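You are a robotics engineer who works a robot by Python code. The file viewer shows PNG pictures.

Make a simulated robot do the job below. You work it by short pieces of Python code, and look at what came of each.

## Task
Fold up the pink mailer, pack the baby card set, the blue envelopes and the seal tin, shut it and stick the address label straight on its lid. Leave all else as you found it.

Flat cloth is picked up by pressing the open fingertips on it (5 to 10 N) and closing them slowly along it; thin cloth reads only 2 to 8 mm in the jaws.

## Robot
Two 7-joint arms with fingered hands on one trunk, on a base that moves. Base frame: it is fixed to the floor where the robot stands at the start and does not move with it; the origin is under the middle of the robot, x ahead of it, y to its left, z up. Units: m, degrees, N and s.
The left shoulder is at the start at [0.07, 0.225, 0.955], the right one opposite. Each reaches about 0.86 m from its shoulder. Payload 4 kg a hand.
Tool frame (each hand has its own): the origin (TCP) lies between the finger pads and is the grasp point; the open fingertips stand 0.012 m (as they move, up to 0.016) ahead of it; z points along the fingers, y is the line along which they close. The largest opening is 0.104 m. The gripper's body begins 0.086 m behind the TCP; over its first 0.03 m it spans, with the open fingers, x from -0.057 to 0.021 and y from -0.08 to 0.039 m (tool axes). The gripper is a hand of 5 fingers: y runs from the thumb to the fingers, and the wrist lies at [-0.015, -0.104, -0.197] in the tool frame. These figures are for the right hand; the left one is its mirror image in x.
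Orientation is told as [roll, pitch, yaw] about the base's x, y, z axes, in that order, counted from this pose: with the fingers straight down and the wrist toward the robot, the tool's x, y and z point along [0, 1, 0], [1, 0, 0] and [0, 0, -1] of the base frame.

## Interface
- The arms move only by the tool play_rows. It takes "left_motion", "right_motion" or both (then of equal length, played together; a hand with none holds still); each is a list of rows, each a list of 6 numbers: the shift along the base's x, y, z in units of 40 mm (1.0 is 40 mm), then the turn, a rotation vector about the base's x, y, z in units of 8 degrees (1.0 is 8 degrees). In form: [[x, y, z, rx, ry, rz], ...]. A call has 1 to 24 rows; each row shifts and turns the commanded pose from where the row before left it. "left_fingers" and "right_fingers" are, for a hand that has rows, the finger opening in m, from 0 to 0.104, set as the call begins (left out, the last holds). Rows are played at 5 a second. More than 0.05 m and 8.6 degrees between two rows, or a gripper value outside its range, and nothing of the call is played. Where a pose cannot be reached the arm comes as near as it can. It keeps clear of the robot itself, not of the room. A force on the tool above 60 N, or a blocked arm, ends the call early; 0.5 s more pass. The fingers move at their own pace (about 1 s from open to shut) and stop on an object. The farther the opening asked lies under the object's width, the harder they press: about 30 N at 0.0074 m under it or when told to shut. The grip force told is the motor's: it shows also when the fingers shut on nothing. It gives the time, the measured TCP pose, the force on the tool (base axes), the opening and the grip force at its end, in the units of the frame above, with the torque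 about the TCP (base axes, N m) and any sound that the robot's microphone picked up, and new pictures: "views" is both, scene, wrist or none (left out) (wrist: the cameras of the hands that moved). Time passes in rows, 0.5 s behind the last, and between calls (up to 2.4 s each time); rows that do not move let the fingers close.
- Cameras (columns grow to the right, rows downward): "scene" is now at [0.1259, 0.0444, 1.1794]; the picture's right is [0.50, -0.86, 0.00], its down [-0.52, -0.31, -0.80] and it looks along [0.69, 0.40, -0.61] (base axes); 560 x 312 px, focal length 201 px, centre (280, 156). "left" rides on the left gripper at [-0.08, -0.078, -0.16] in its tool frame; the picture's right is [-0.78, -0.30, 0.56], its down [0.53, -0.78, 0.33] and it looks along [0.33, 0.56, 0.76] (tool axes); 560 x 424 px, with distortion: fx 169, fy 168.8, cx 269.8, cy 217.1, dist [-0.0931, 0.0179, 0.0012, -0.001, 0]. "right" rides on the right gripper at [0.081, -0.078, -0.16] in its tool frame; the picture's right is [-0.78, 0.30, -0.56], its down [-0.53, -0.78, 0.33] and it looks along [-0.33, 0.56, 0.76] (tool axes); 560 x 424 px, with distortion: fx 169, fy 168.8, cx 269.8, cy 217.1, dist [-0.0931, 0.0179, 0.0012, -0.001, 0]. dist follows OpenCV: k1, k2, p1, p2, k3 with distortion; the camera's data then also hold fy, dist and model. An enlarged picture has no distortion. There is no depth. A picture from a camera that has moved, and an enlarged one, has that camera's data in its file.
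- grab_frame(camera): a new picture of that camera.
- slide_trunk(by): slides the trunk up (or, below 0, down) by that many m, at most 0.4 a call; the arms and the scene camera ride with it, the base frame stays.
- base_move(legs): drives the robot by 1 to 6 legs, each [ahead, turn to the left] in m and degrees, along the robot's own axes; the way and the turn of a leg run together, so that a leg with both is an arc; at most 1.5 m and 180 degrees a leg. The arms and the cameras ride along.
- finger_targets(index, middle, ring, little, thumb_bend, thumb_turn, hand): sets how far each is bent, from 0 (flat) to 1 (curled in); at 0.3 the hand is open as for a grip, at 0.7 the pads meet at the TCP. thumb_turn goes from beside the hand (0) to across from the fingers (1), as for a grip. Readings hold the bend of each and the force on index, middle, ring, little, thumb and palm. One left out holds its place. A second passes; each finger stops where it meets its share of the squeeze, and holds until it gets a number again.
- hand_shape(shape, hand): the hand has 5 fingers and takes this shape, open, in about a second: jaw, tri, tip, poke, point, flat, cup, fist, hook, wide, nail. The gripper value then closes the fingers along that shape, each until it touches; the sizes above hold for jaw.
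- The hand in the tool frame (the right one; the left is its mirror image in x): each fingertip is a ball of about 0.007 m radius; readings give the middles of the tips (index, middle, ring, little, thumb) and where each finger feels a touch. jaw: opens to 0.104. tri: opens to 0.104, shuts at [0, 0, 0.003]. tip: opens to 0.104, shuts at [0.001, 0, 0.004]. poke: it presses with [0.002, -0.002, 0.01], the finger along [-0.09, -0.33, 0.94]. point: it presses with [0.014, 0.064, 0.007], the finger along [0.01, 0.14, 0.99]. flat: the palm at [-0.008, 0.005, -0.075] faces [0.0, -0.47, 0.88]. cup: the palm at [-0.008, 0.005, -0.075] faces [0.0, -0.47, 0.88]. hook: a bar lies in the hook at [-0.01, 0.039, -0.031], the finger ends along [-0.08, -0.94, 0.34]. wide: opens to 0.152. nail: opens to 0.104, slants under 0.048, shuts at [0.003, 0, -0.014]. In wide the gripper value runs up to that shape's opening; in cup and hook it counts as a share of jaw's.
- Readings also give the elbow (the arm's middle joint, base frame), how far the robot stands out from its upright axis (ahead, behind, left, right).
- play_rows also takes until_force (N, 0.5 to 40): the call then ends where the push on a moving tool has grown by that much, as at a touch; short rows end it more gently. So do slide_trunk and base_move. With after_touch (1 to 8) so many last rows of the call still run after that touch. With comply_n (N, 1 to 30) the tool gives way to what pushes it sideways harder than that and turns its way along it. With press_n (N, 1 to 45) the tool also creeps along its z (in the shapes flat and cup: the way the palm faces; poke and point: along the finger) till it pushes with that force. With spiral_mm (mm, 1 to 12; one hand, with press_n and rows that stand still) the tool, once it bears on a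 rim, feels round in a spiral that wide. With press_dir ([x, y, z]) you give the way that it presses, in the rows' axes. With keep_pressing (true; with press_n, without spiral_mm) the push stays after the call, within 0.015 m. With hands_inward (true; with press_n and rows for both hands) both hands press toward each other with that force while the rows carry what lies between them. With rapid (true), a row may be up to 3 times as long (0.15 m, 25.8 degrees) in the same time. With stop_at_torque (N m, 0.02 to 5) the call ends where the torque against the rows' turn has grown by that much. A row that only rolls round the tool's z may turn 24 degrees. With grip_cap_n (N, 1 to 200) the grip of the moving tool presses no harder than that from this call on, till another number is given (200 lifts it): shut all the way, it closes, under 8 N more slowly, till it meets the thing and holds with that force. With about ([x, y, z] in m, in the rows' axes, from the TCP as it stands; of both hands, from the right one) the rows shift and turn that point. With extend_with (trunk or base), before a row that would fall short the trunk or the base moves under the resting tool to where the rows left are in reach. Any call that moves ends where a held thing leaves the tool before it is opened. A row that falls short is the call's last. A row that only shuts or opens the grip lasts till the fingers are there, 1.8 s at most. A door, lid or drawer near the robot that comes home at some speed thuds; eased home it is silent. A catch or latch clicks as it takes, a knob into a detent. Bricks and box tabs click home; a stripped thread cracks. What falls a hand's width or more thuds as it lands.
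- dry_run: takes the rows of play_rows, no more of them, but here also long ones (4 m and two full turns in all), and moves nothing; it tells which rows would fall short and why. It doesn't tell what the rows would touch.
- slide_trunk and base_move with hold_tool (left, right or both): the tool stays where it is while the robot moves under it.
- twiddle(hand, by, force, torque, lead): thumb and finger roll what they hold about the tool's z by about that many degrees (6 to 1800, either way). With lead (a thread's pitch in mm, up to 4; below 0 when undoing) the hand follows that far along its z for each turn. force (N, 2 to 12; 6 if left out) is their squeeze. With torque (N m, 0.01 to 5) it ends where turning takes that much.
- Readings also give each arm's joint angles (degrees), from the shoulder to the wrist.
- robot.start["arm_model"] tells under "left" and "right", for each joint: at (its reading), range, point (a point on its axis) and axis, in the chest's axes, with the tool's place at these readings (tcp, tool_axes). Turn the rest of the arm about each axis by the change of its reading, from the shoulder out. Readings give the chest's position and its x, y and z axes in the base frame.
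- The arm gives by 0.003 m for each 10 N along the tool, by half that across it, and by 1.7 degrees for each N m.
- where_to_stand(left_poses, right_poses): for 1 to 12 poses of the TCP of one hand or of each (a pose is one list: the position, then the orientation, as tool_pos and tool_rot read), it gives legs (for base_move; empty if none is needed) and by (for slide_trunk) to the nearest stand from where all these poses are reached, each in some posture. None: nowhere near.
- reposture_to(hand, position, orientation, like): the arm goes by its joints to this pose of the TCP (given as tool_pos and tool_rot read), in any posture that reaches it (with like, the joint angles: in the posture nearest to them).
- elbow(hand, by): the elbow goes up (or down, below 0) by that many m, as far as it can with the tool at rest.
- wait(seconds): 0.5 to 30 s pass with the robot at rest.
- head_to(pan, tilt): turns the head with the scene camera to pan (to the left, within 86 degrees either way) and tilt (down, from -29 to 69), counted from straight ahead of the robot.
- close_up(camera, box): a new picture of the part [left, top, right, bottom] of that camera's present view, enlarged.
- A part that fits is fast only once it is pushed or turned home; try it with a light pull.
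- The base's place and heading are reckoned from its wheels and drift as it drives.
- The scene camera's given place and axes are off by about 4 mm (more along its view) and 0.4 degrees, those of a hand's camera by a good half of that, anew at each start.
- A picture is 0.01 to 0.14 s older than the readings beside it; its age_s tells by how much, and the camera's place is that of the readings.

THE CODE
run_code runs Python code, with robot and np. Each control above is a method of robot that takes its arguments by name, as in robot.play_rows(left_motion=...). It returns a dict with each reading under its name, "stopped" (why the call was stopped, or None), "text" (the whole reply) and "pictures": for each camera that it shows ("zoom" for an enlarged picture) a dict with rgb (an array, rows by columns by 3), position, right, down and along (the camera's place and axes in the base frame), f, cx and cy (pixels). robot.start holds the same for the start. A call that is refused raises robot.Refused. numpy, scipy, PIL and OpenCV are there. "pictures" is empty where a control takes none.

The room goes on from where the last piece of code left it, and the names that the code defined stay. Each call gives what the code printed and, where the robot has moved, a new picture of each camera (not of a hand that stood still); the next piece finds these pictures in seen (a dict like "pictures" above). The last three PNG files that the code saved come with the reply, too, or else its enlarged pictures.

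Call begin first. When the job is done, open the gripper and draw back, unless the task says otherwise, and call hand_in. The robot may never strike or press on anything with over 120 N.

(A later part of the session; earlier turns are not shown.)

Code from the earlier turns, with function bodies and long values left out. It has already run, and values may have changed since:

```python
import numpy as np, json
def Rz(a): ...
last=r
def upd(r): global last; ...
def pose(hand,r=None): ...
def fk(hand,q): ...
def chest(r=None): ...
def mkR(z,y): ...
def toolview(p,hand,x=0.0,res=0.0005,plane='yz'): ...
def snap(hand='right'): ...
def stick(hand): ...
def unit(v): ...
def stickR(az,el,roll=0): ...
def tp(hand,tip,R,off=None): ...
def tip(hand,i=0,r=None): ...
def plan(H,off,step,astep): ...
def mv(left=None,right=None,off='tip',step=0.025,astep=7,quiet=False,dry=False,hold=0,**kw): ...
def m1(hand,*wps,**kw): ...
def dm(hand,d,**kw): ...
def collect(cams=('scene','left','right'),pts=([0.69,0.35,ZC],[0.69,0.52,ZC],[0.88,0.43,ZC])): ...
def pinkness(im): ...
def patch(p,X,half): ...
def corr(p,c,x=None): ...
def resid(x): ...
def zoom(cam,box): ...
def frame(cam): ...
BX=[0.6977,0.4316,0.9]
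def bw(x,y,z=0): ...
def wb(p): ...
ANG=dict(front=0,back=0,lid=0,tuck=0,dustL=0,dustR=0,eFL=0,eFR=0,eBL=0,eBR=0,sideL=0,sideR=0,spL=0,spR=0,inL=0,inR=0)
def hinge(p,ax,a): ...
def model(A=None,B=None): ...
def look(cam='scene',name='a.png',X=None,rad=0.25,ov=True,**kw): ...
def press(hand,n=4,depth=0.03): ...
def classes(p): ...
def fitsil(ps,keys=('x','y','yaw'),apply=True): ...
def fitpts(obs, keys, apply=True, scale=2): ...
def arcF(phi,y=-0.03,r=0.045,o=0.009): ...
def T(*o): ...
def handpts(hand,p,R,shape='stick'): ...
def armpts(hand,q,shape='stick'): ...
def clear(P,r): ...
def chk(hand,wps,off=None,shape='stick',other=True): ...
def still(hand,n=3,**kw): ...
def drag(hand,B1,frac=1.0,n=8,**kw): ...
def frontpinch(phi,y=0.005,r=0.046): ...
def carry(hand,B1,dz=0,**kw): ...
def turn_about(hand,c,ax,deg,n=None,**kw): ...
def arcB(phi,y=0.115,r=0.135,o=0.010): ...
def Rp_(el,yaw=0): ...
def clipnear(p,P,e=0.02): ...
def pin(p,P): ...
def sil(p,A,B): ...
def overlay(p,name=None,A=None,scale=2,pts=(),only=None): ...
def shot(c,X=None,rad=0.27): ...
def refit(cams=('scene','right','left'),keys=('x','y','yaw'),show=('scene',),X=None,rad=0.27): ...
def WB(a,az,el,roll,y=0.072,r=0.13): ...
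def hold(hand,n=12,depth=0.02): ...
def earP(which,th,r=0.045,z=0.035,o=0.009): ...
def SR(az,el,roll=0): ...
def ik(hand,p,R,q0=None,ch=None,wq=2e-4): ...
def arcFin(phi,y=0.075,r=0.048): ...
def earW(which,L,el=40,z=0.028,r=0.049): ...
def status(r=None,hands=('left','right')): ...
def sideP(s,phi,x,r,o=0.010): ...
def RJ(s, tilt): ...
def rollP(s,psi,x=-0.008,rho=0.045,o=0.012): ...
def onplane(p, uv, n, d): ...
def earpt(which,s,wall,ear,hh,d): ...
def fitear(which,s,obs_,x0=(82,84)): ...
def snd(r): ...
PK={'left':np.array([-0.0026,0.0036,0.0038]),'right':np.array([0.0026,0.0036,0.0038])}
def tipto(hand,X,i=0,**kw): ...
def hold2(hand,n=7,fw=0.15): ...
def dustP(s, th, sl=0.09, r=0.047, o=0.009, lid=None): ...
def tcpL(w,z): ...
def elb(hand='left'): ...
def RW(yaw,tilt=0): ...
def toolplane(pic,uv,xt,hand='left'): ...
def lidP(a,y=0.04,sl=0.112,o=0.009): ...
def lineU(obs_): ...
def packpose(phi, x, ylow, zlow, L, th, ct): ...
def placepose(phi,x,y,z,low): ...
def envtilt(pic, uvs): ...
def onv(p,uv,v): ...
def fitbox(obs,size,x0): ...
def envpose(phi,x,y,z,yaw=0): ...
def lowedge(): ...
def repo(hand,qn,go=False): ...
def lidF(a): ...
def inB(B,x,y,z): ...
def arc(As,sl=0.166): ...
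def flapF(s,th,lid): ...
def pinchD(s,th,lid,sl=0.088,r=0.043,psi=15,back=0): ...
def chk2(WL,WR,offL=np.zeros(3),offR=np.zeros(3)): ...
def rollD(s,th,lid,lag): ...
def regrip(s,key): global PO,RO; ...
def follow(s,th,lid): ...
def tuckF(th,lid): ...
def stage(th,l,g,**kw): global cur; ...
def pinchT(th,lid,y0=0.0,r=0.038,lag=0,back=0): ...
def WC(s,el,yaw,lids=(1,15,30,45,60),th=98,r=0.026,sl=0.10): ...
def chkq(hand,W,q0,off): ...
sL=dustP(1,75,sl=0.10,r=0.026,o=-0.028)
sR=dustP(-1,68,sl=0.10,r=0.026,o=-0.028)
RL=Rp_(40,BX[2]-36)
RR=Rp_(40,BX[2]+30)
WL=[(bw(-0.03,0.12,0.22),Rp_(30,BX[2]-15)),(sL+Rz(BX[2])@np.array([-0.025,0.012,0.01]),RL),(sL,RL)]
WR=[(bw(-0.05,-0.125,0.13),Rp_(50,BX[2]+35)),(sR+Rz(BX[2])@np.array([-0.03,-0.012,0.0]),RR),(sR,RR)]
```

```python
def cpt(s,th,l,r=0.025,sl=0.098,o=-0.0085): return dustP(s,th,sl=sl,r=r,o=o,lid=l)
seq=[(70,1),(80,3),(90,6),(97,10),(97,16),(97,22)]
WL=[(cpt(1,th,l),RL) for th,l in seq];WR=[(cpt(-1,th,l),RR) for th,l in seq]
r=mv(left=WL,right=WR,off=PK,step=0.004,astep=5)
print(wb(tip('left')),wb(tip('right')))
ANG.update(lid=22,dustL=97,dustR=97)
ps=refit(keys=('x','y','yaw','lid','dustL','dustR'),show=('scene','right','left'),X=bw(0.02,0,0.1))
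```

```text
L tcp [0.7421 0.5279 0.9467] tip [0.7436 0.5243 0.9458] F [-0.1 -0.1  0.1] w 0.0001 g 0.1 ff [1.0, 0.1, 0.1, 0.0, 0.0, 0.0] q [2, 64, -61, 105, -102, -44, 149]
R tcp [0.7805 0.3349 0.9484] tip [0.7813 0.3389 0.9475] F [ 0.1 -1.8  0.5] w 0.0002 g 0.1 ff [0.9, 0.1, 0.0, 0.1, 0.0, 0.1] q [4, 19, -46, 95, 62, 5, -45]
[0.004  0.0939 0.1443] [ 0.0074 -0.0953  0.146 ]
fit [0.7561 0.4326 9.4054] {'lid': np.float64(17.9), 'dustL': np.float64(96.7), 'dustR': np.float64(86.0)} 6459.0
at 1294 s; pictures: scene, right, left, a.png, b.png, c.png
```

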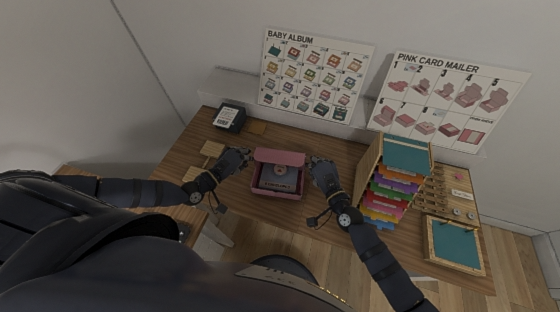

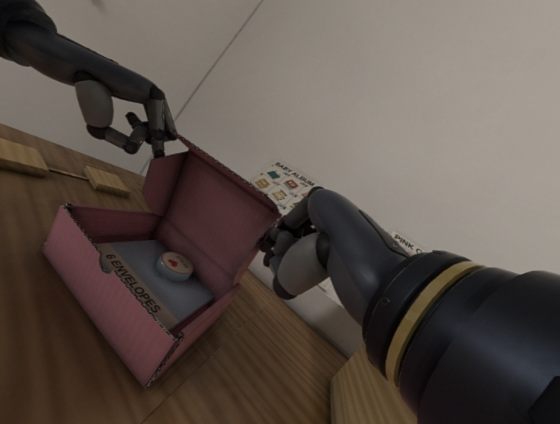

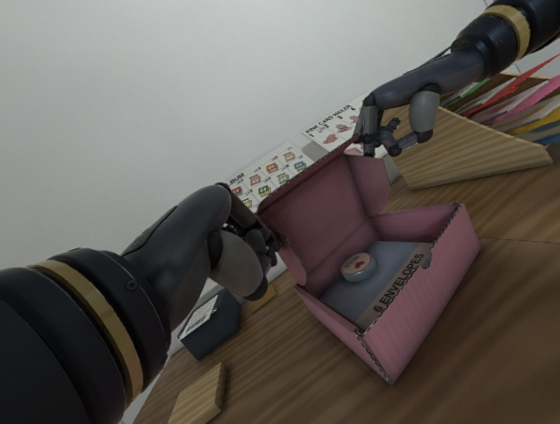

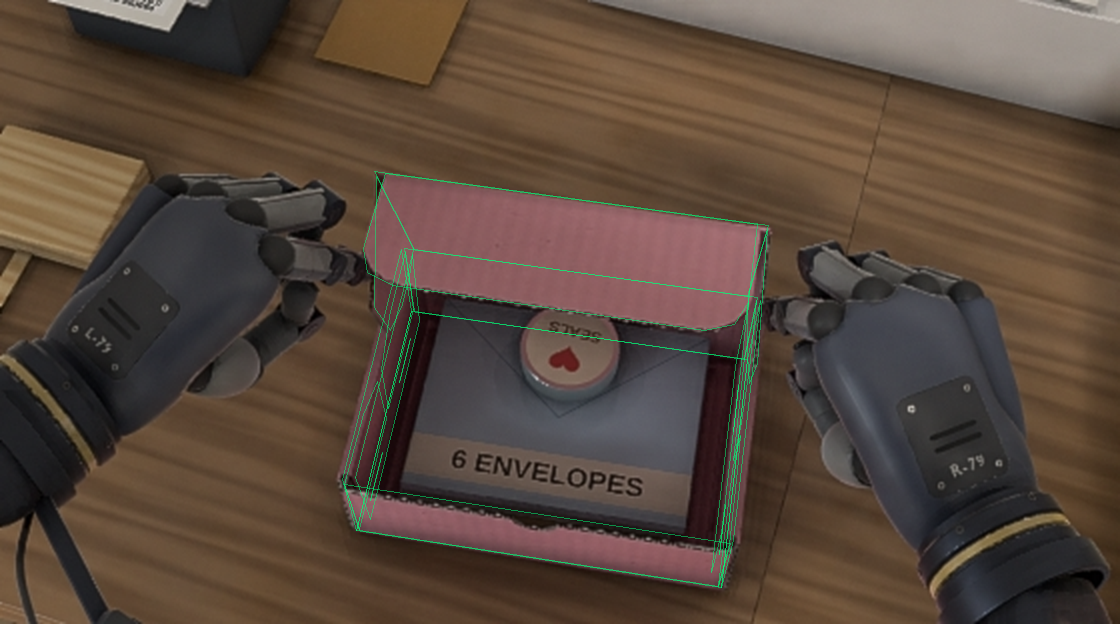

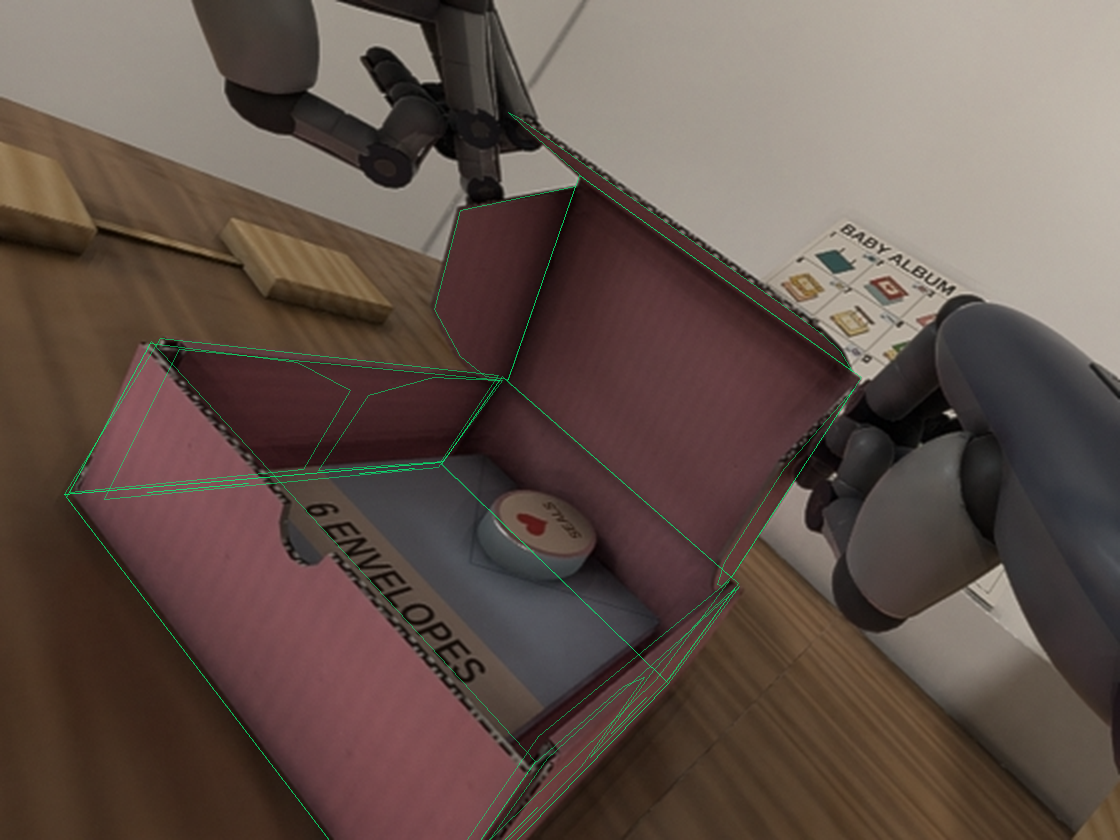

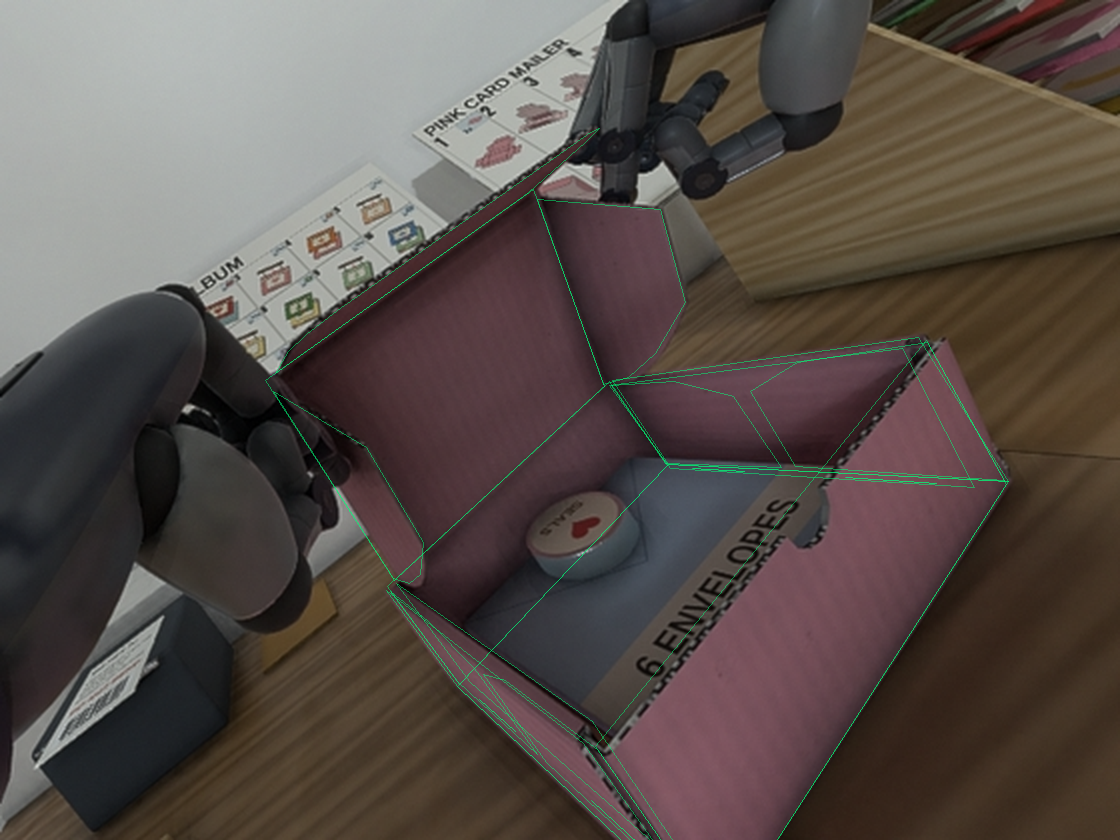

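```python
BX0=list(BX)
def cy(s,l,y,r=0.025,sl=0.098):
    o,Rl=lidF(l);return o+Rl[:,0]*sl+Rl[:,2]*r+Rl[:,1]*y
print(wb(tip('left')),wb(tip('right')),wb(pose('left')[0]+pose('left')[1]@PK['left']),wb(pose('right')[0]+pose('right')[1]@PK['right']))
yL=wb(pose('left')[0]+pose('left')[1]@PK['left'])[1]-0.0005;yR=wb(pose('right')[0]+pose('right')[1]@PK['right'])[1]+0.0055
ls=[22,26,30,34,37]
r=mv(left=[(cy(1,l,yL),RL) for l in ls],right=[(cy(-1,l,yR),RR) for l in ls],off=PK,step=0.004,astep=5)
print(wb(tip('left')),wb(tip('right')))
ANG.update(lid=32,dustL=97,dustR=97)
ps=refit(keys=('x','y','yaw','lid','dustL','dustR'),show=('scene','right','left'),X=bw(0.02,0,0.1))
```

```text
[0.0027 0.0926 0.1443] [ 0.0096 -0.0965  0.146 ] [0.0046 0.0913 0.1455] [ 0.0113 -0.0954  0.1472]
L tcp [0.7276 0.5244 0.9299] tip [0.7286 0.5218 0.9281] F [ 0.2 -0.2  0.1] w 0.0001 g 0.1 ff [0.1, 0.1, 0.0, 0.0, 0.1, 0.0] q [1, 63, -63, 103, -105, -46, 150]
R tcp [0.7588 0.3372 0.9314] tip [0.7594 0.3409 0.9298] F [0.4 1.  0. ] w 0.0002 g 0.0 ff [0.1, 0.0, 0.0, 0.1, 0.0, 0.0] q [4, 21, -51, 94, 63, 10, -45]
[-0.0125  0.0925  0.1266] [-0.0117 -0.091   0.1283]
fit [0.7556 0.4316 9.4346] {'lid': np.float64(5.4), 'dustL': np.float64(70.9), 'dustR': np.float64(144.6)} 10768.0
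at 1297 s; pictures: scene, right, left, a.png, b.png, c.png
```

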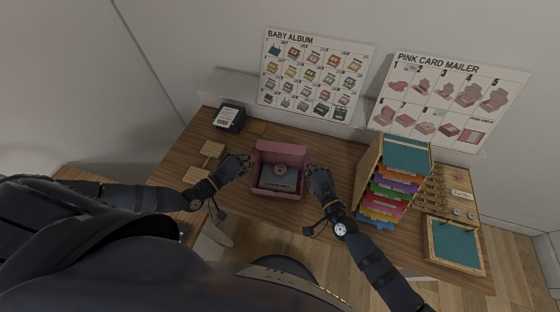

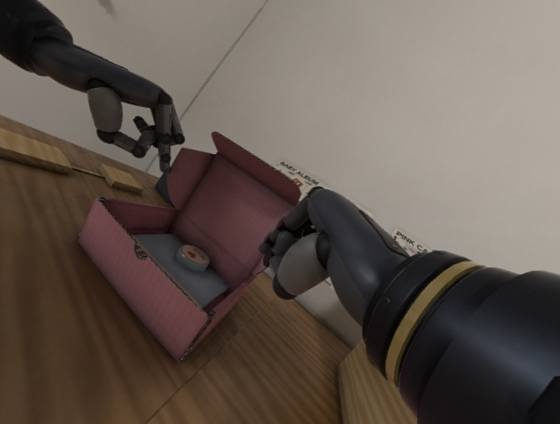

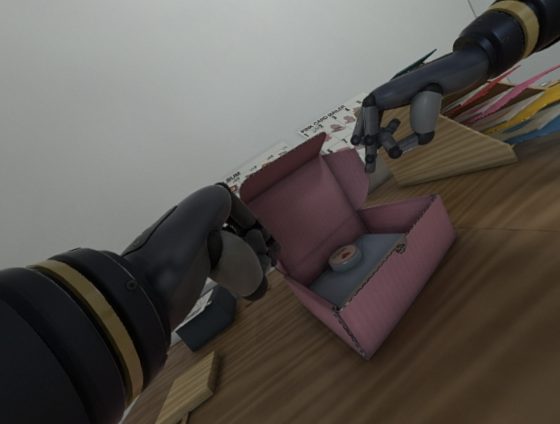

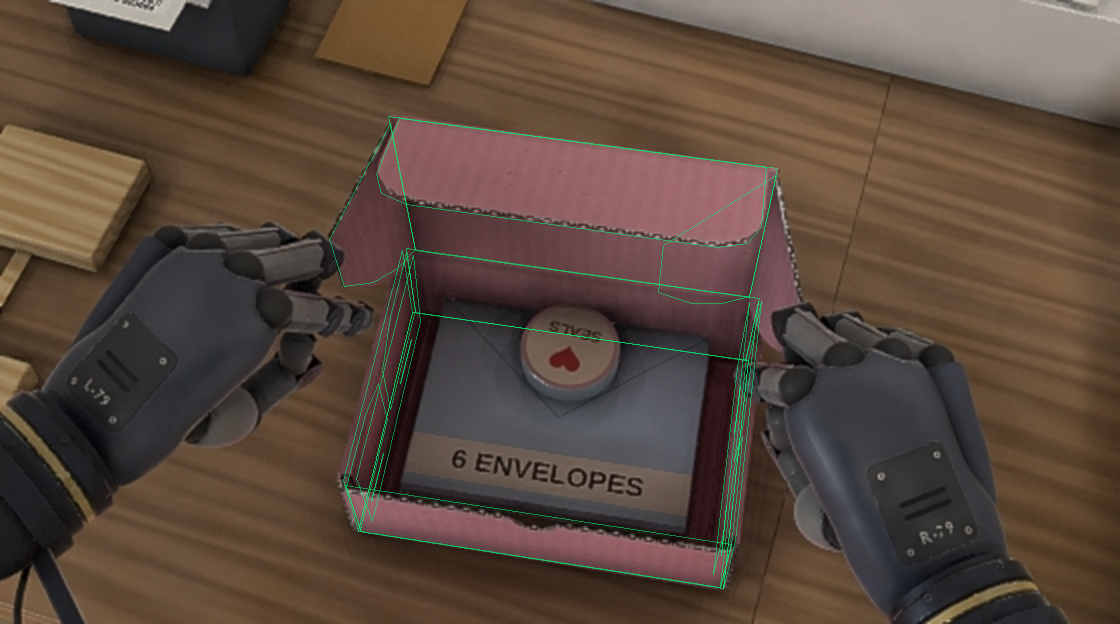

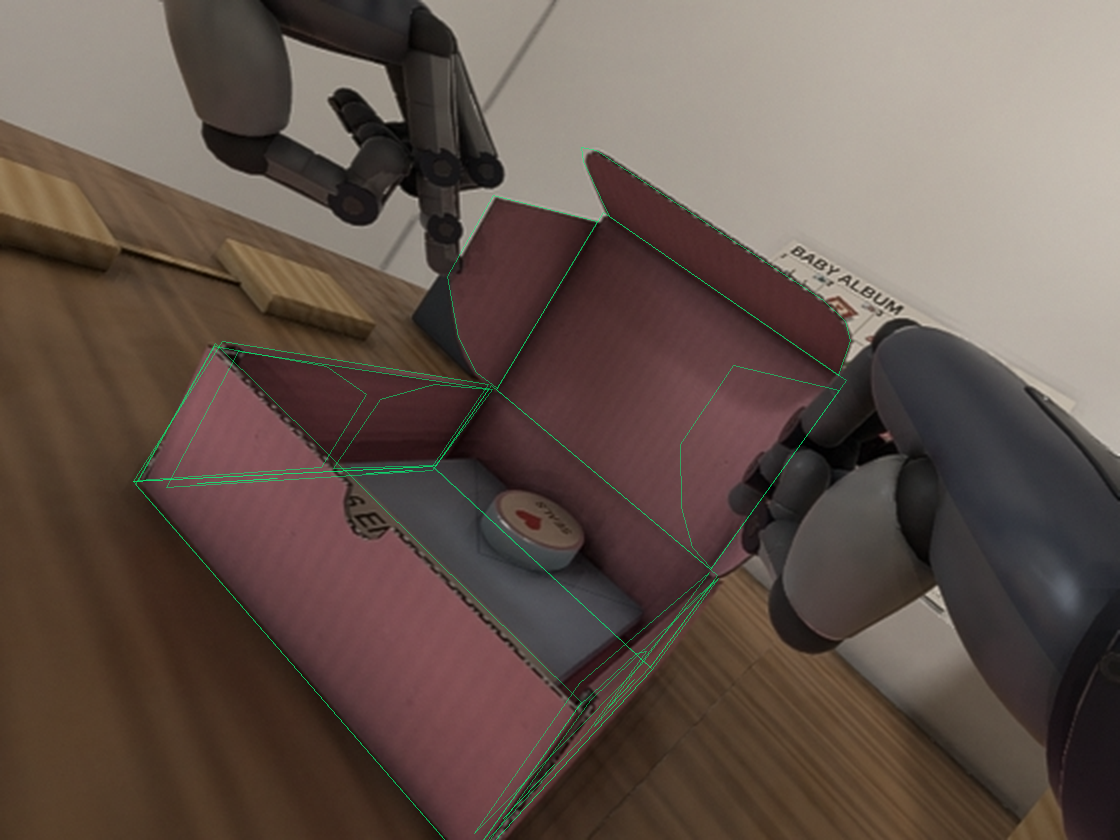

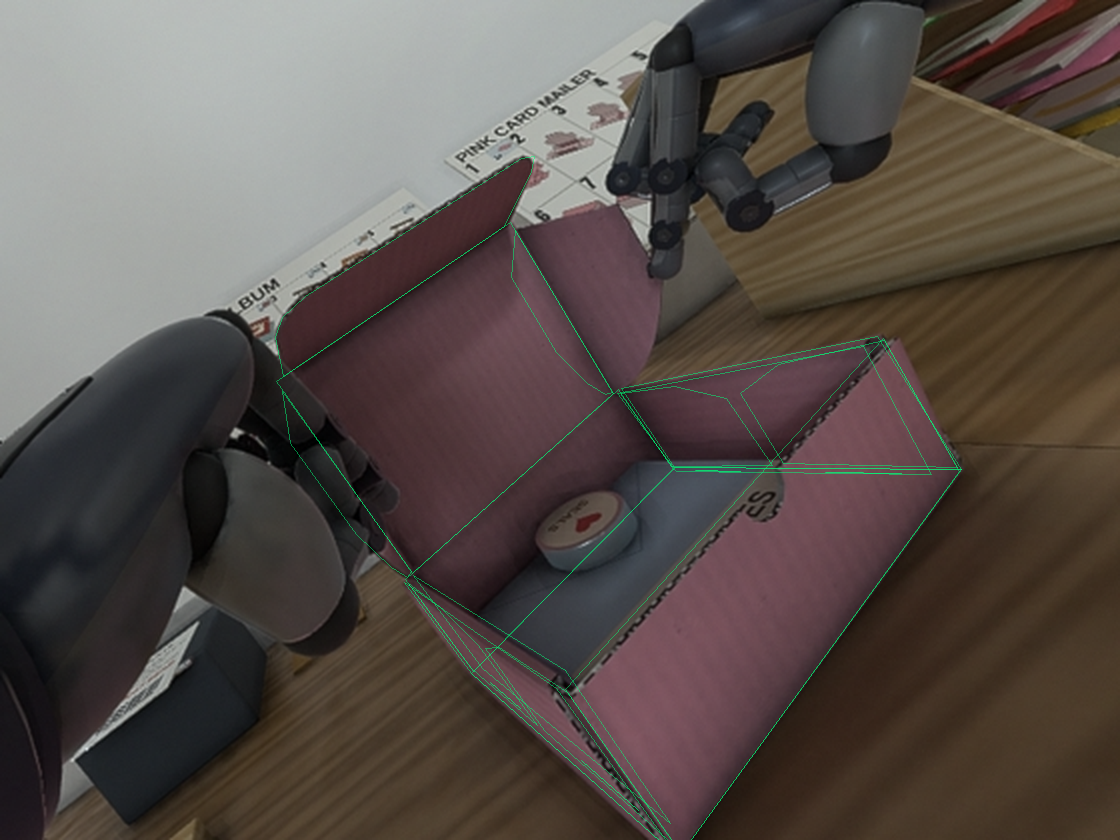

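```python
ANG.update(lid=5.4,dustL=71,dustR=73)
B=Rz(BX[2])
mv(left=[(bw(-0.02,0.135,0.14),RL)],right=[(bw(-0.025,-0.135,0.15),RR)],off=PK,step=0.012)
m1('right',(bw(-0.01,-0.13,0.24),Rp_(55,BX[2]+28)),off=PK['right'],step=0.02)
upd(robot.hand_shape(shape='jaw',hand='right'))
still('right',5,right_fingers=0.035,grip_cap_n=30)
FT=np.array(last['right_fingertips']);print(FT)
ps=refit(keys=('x','y','yaw','lid','dustL','dustR','tuck'),show=('scene',),X=bw(0.02,0,0.1))
def corner(l,r=0.032,sl=0.100,yth=-0.0925,psi=8,phi=27,d=(0,0,0)):
    o,Rl=lidF(l);es,y,nl=Rl.T
    z=-es*np.cos(np.radians(psi))-nl*np.sin(np.radians(psi));R=mkR(z,-nl*np.cos(np.radians(phi))+y*np.sin(np.radians(phi)))
    return o+es*(sl+d[0])+y*(yth+d[1])+nl*(r+d[2]),R
def inlid(P,l):
    o,Rl=lidF(l);return (P-o)@Rl
p,R=corner(5)
for i in range(5): print(i,inlid(p+R@(FT[i]-FT[4]),5).round(4))
chk2([(bw(0.03,0.10,0.16),RL)],[corner(5,d=(0.05,-0.018,-0.004))]+[corner(l) for l in (5,20,35,50,60)],PK['left'],FT[4])
```

```text
L tcp [0.7107 0.5634 0.9425] tip [0.7111 0.5595 0.9409] F [-0.4  0.3 -1.2] w 0.0001 g 0.0 ff [0.0, 0.1, 0.1, 0.0, 0.1, 0.1] q [-1, 70, -63, 104, -106, -50, 156]
R tcp [0.7485 0.2879 0.9521] tip [0.7491 0.2916 0.9505] F [-0.5 -0.4 -0.3] w 0.0002 g 0.1 ff [0.0, 0.0, 0.0, 0.0, 0.0, 0.0] q [0, 29, -47, 102, 64, 8, -44]
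R tcp [0.7643 0.2994 1.0417] tip [0.7647 0.3027 1.0394] F [-0.2  0.4  0.3] w 0.0002 g 0.0 ff [0.1, 0.0, 0.0, 0.1, 0.0, 0.0] q [-7, 0, -21, 122, 24, -47, -25]
R tcp [0.7642 0.2983 1.0416] tip [0.7781 0.3159 1.0523] F [-0.1 -0.2  0.2] w 0.0352 g 0.0 ff [0.0, 0.1, 0.0, 0.0, 0.0, 0.1] q [-7, 0, -21, 122, 24, -47, -25]
[[ 0.0056  0.0239  0.0037]
 [-0.011   0.0252  0.0039]
 [-0.0275  0.0253  0.0002]
 [-0.0426  0.0268 -0.0117]
 [-0.0001 -0.0251  0.0031]]
fit [0.7559 0.4322 9.2546] {'lid': np.float64(5.1), 'dustL': np.float64(71.6), 'dustR': np.float64(71.3), 'tuck': np.float64(69.0)} 7485.0
0 [ 0.1051 -0.065  -0.0086]
1 [ 0.1061 -0.0792 -0.0173]
2 [ 0.1109 -0.0938 -0.0244]
3 [ 0.1238 -0.1065 -0.0309]
4 [ 0.1    -0.0925  0.032 ]
[5, 66, -60, 104, -102, -41, 153] [13, -13, -26, 104, -1, -73, -14] 0.000 0.000 gap 0.202 (np.int64(18), np.int64(18)) {} {}
[5, 66, -60, 104, -102, -41, 153] [10, -13, -28, 97, -3, -64, -13] 0.000 0.000 gap 0.174 (np.int64(18), np.int64(13)) {} {}
[5, 66, -60, 104, -102, -41, 153] [-2, -8, -32, 104, -9, -44, -13] 0.000 0.000 gap 0.152 (np.int64(13), np.int64(13)) {} {}
[5, 66, -60, 104, -102, -41, 153] [-13, -6, -31, 102, -16, -17, -14] 0.000 0.000 gap 0.144 (np.int64(13), np.int64(13)) {} {}
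[5, 66, -60, 104, -102, -41, 153] [-19, -8, -26, 91, -17, 13, -20] 0.000 0.000 gap 0.164 (np.int64(13), np.int64(13)) {} {}
[5, 66, -60, 104, -102, -41, 153] [-17, -9, -23, 80, -17, 33, -25] 0.000 0.000 gap 0.188 (np.int64(21), np.int64(18)) {} {}
at 1303 s; pictures: scene, right, left, a.png
```

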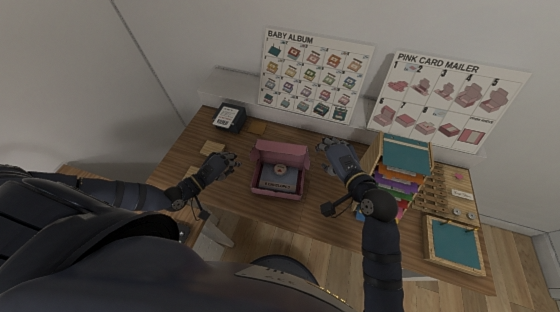

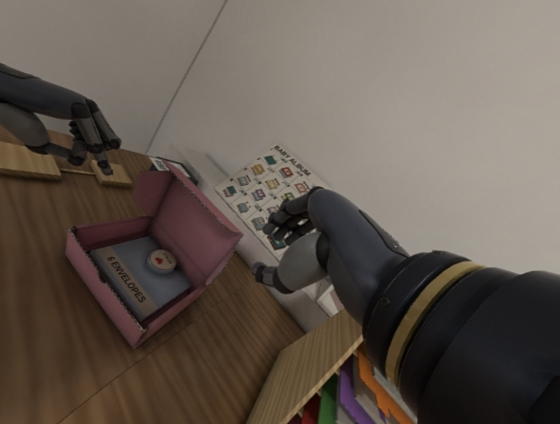

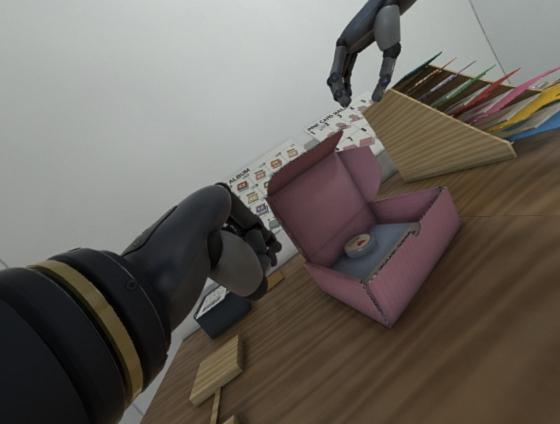

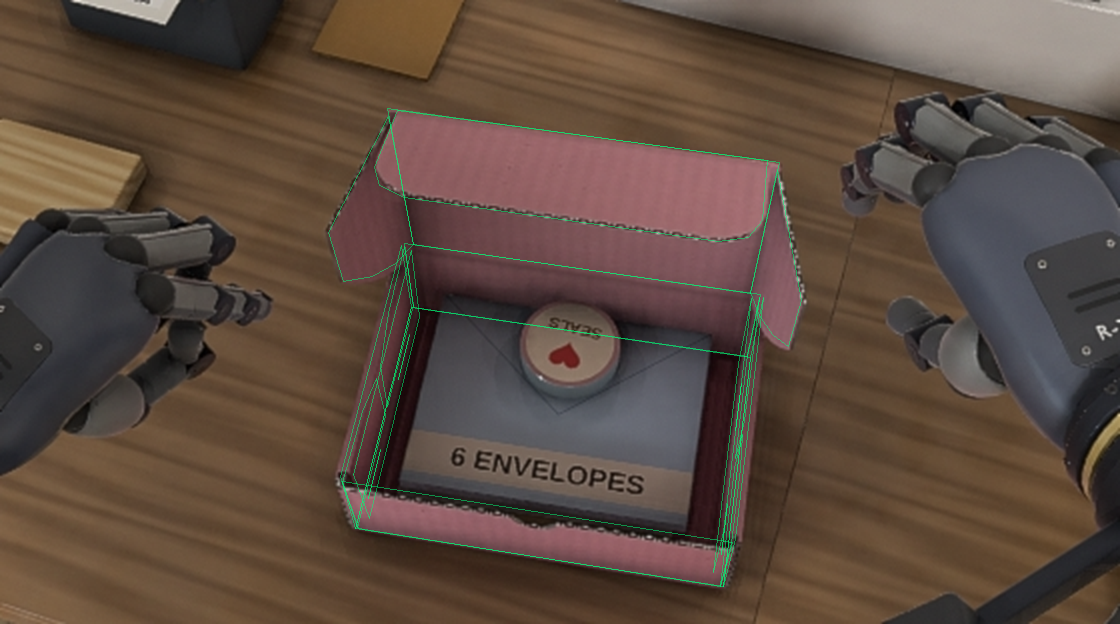

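```python
def cor(l,**kw): return corner(l,psi=8-(l-5)*0.36,**kw)
OF={'left':PK['left'],'right':FT[4]}
mv(left=[(bw(0.0,0.135,0.155),RL)],right=[cor(5,d=(0.06,-0.022,-0.005))],off=OF,step=0.015,astep=5)
mv(left=[(dustP(1,71,sl=0.098,r=0.032,o=-0.016),RL)],right=[cor(5,d=(0.0,-0.020,-0.005))],off=OF,step=0.008,astep=5)
print(inlid(tip('right',0),5),inlid(tip('right',4),5),inlid(tip('left',0),5))
ps=refit(keys=None,show=('scene','right','left'),X=bw(0.02,0,0.12),rad=0.22)
```

```text
L tcp [0.7297 0.573  0.9562] tip [0.7302 0.5691 0.9546] F [-0.9  0.5  0.7] w 0.0001 g 0.1 ff [0.1, 0.0, 0.1, 0.0, 0.0, 0.0] q [1, 71, -62, 104, -106, -48, 158]
R tcp [0.8238 0.3384 1.0316] tip [0.84   0.3571 1.0319] F [ 0.2 -0.5 -0.1] w 0.0352 g 0.1 ff [0.0, 0.0, 0.0, 0.1, 0.0, 0.0] q [21, -1, -36, 105, 6, -74, 1]
L tcp [0.7698 0.5542 0.9624] tip [0.7702 0.5503 0.9608] F [-0.4 -0.2 -0.3] w 0.0001 g 0.0 ff [0.0, 0.1, 0.0, 0.0, 0.0, 0.0] q [6, 67, -60, 103, -103, -40, 156]
R tcp [0.8241 0.3428 0.9724] tip [0.8402 0.3617 0.9728] F [0.2 0.2 0.2] w 0.0352 g 0.0 ff [0.1, 0.1, 0.1, 0.0, 0.1, 0.1] q [26, 9, -49, 98, 9, -62, 15]
[ 0.1057 -0.0831 -0.0123] [ 0.1004 -0.1108  0.0282] [0.0965 0.1143 0.0272]
at 1307 s; pictures: scene, right, left, a.png, b.png, c.png
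```

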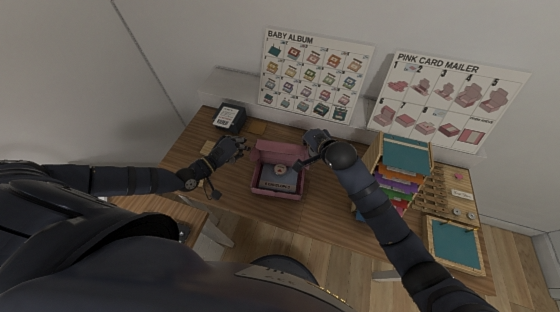

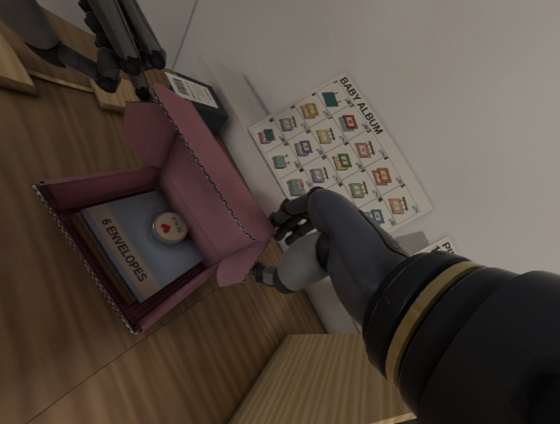

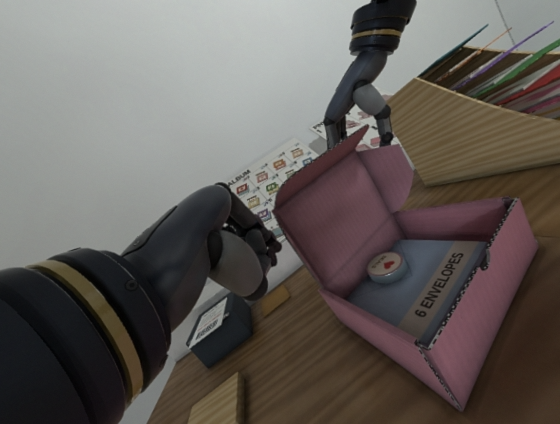

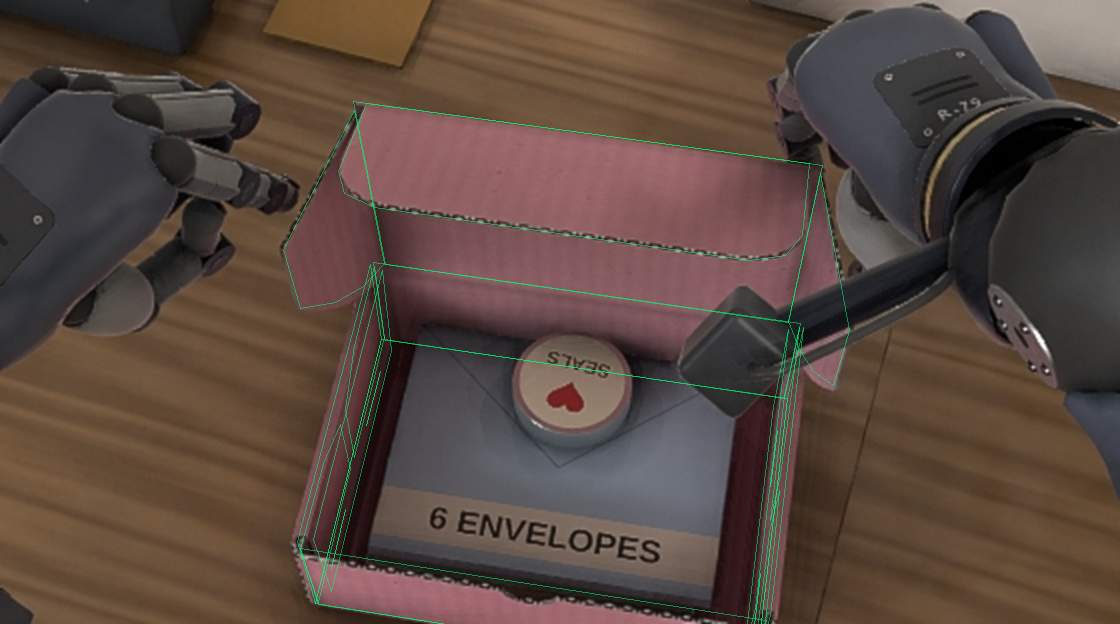

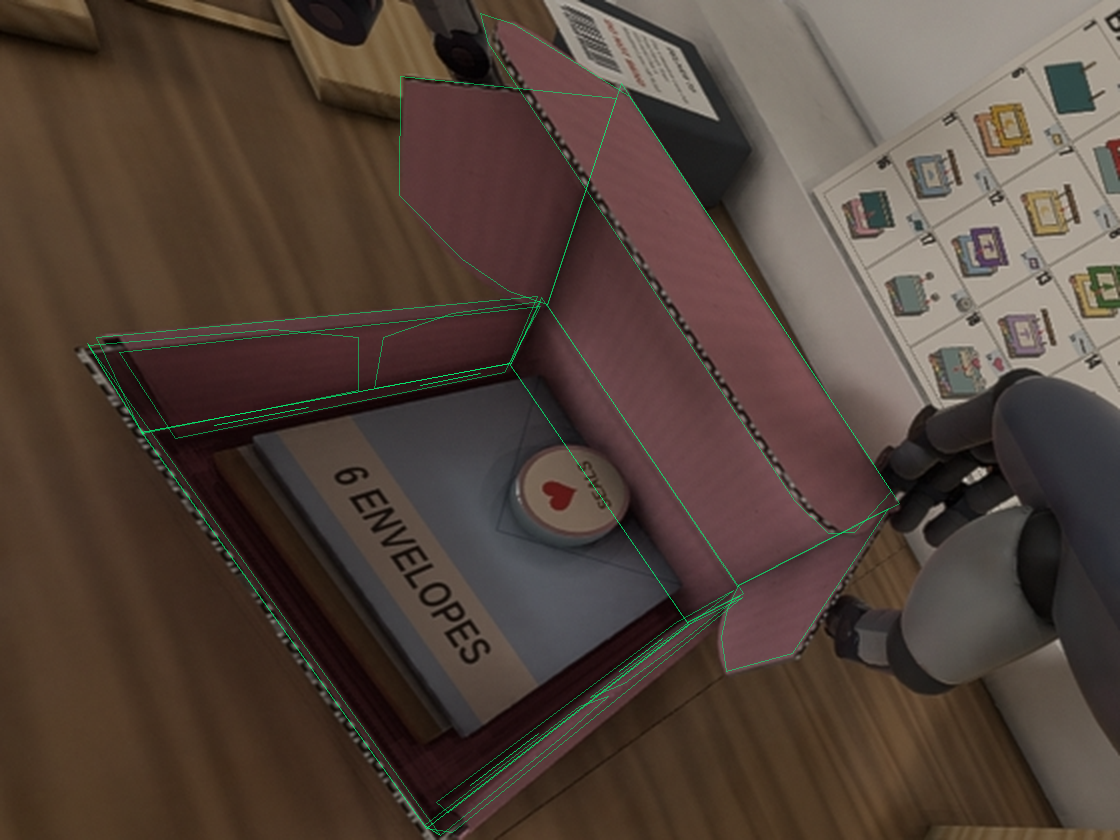

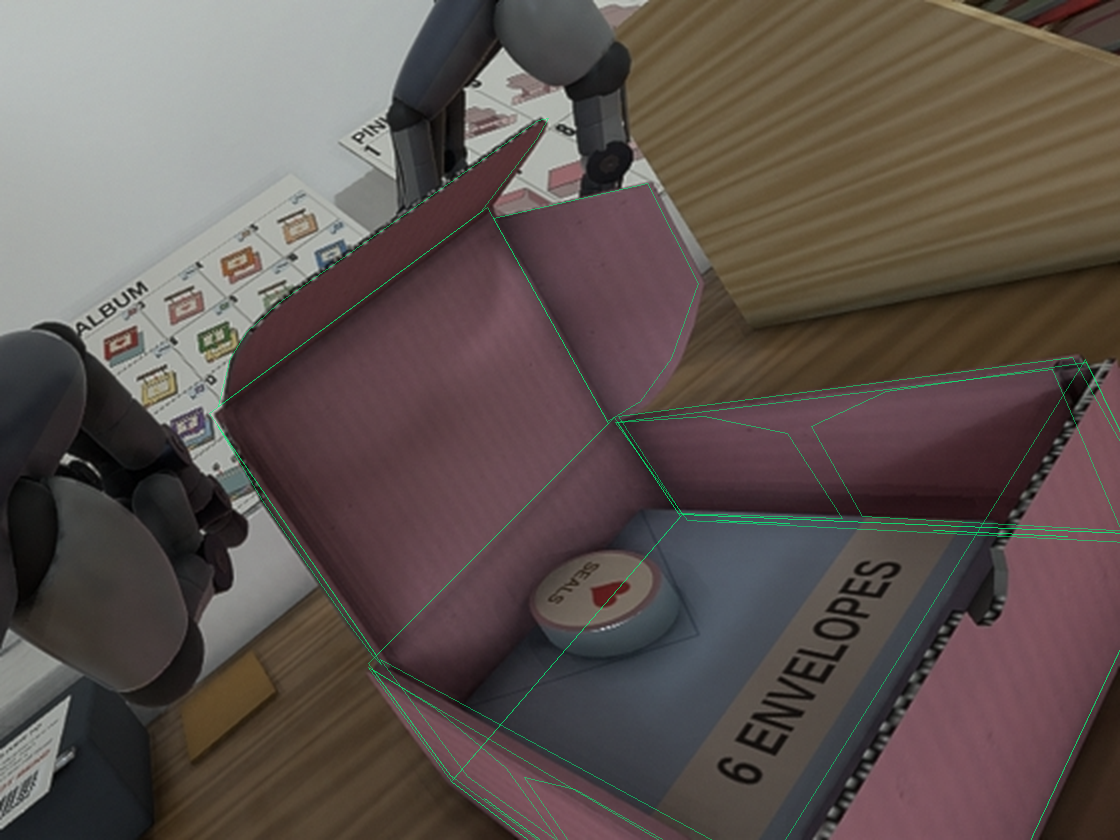

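```python
yL=0.0912
WL=[(cy(1,7,0.105,r=0.03),RL),(cy(1,9,0.097,r=0.031),RL)]+[(cy(1,l,yL,r=0.032),RL) for l in (11,15,20,24)]
WR=[cor(7,d=(0,-0.013,-0.003)),cor(9,d=(0,-0.005,-0.001))]+[cor(l) for l in (11,15,20,24)]
r=mv(left=WL,right=WR,off=OF,step=0.005,astep=4)
ANG.update(lid=24,dustL=96,dustR=96)
ps=refit(keys=('x','y','yaw','lid','dustL','dustR'),show=('scene','right','left'),X=bw(0.02,0,0.1),rad=0.22)
print(inlid(tip('right',0),ANG['lid']),inlid(tip('right',4),ANG['lid']),inlid(tip('left',0),ANG['lid']))
```

```text
L tcp [0.7367 0.5273 0.943 ] tip [0.7393 0.5233 0.9417] F [-1.   0.9  0.5] w 0.0001 g 0.0 ff [0.8, 0.0, 0.0, 0.0, 0.0, 0.0] q [1, 64, -61, 104, -103, -45, 150]
R tcp [0.7872 0.3553 0.9591] tip [0.8036 0.3747 0.9635] F [ 1.  -0.5  1.3] w 0.034 g 0.1 ff [0.5, 0.1, 0.0, 0.0, 0.7, 0.0] q [14, 10, -53, 104, -11, -52, 21]
fit [0.7534 0.4311 8.1354] {'lid': np.float64(19.3), 'dustL': np.float64(94.6), 'dustR': np.float64(95.1)} 6685.0
[ 0.1001 -0.0629 -0.0065] [ 0.0962 -0.092   0.0352] [0.0928 0.0933 0.0408]
at 1310 s; pictures: scene, right, left, a.png, b.png, c.png
```

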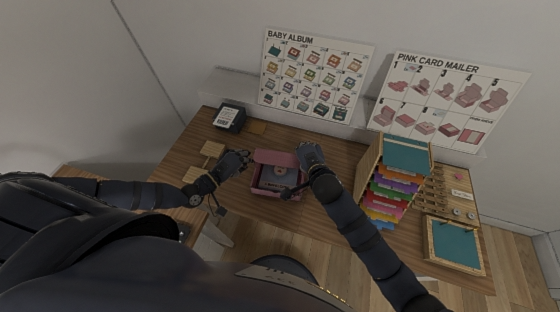

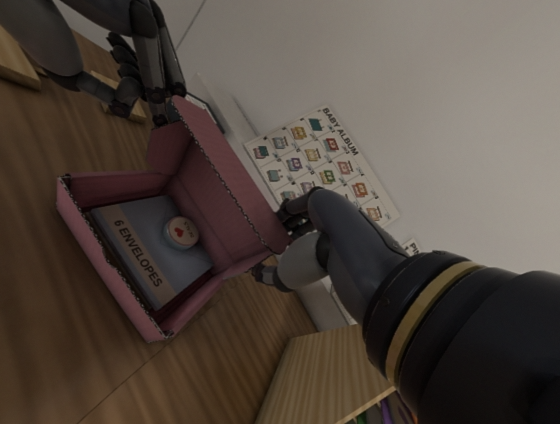

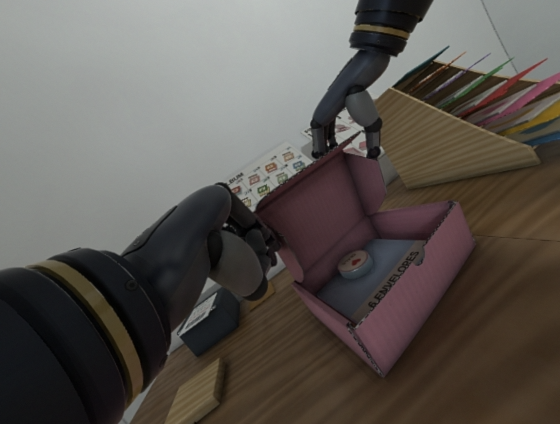

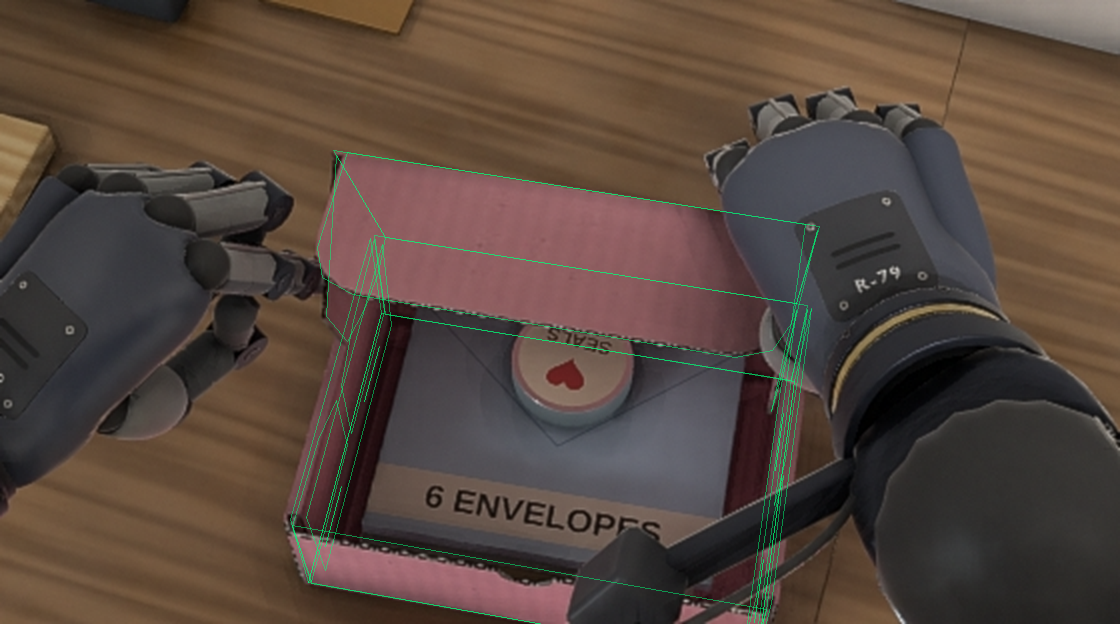

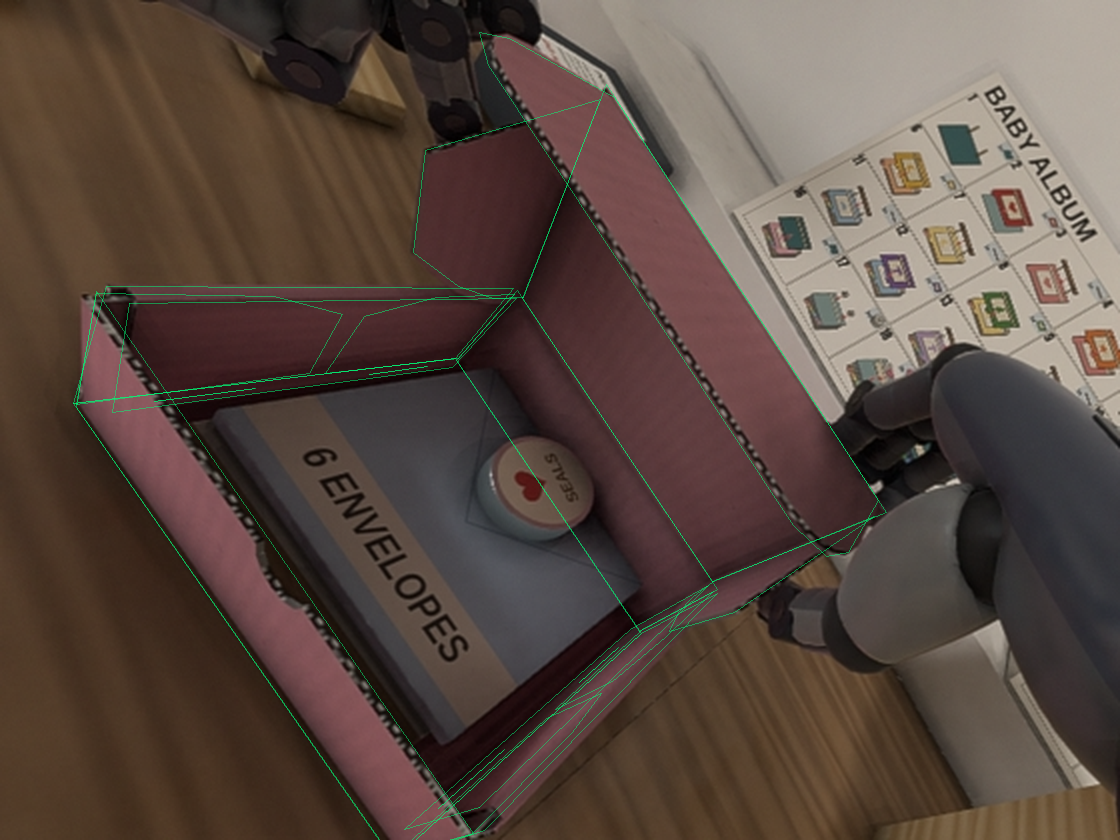

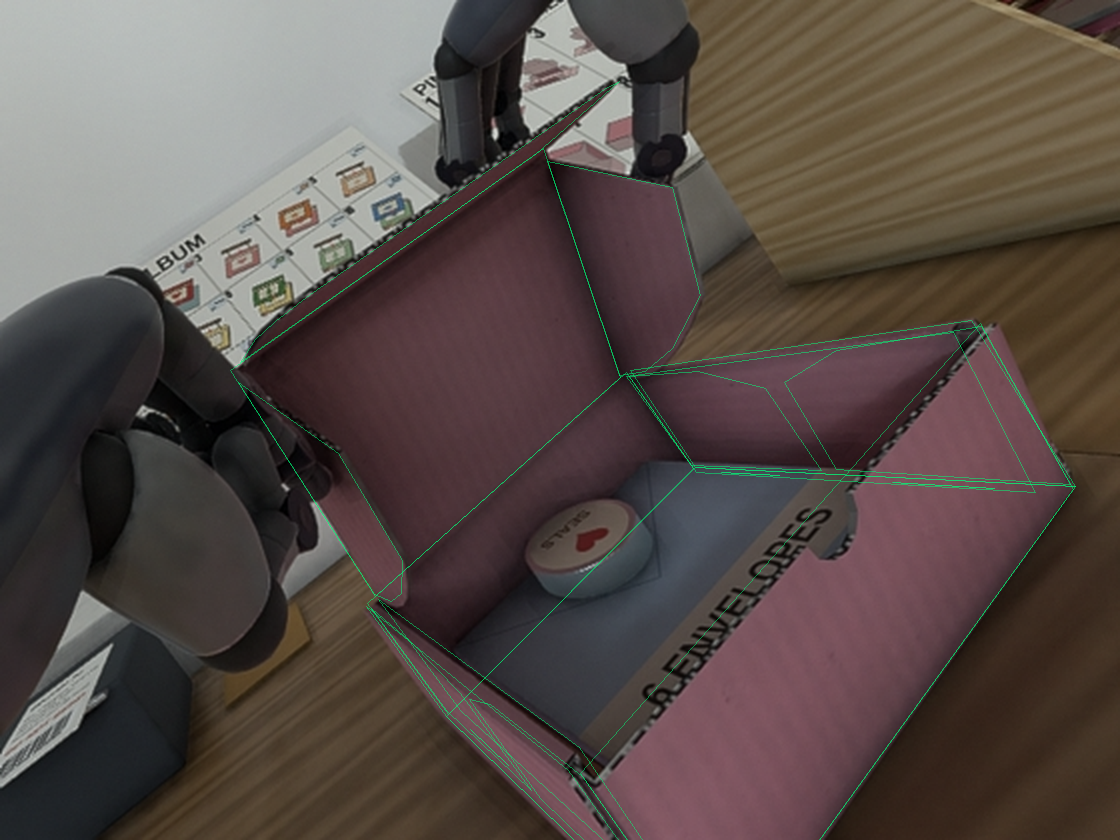

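```python
def offnow(hand,i): 
    p,R=pose(hand);return R.T@(tip(hand,i)-p)
def drive(l1,slL,slR,rL=0.036,yL=0.0925,yR=-0.0922,rR=0.0345,n=4):
    l0=ANG['lid'];OF={'left':offnow('left',0),'right':offnow('right',4)}
    a=inlid(tip('left',0),l0);b=inlid(tip('right',4),l0);WL=[];WR=[]
    for t in np.linspace(0,1,n+1)[1:]:
        l=l0+(l1-l0)*t;A=a+(np.array([slL,yL,rL])-a)*t;Bv=b+(np.array([slR,yR,rR])-b)*t
        WL.append((cy(1,l,A[1],r=A[2],sl=A[0]),RL));WR.append(cor(l,r=Bv[2],sl=Bv[0],yth=Bv[1]))
    r=mv(left=WL,right=WR,off=OF,step=0.005,astep=4);ANG['lid']=l1;return r
drive(38,0.091,0.093)
ps=refit(keys=('x','y','yaw','lid','dustL','dustR'),show=('scene','right','left'),X=bw(0.02,0,0.1),rad=0.22)
print(inlid(tip('right',0),ANG['lid']),inlid(tip('right',4),ANG['lid']),inlid(tip('left',0),ANG['lid']))
```

```text
L tcp [0.7216 0.5231 0.9189] tip [0.7245 0.5196 0.9182] F [-0.2  0.8  0.3] w 0.0001 g 0.1 ff [0.8, 0.0, 0.1, 0.0, 0.1, 0.0] q [0, 61, -63, 101, -107, -47, 152]
R tcp [0.7645 0.3495 0.9352] tip [0.7804 0.3684 0.9425] F [ 0.4 -0.3  1.6] w 0.0357 g 0.1 ff [1.2, 0.0, 0.0, 0.0, 0.8, 0.0] q [5, 11, -52, 103, -31, -40, 30]
fit [0.7527 0.432  8.3328] {'lid': np.float64(36.7), 'dustL': np.float64(93.7), 'dustR': np.float64(91.0)} 6062.0
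[ 0.0903 -0.067  -0.0048] [ 0.093  -0.0951  0.0378] [0.0901 0.0908 0.0366]
at 1312 s; pictures: scene, right, left, a.png, b.png, c.png
```

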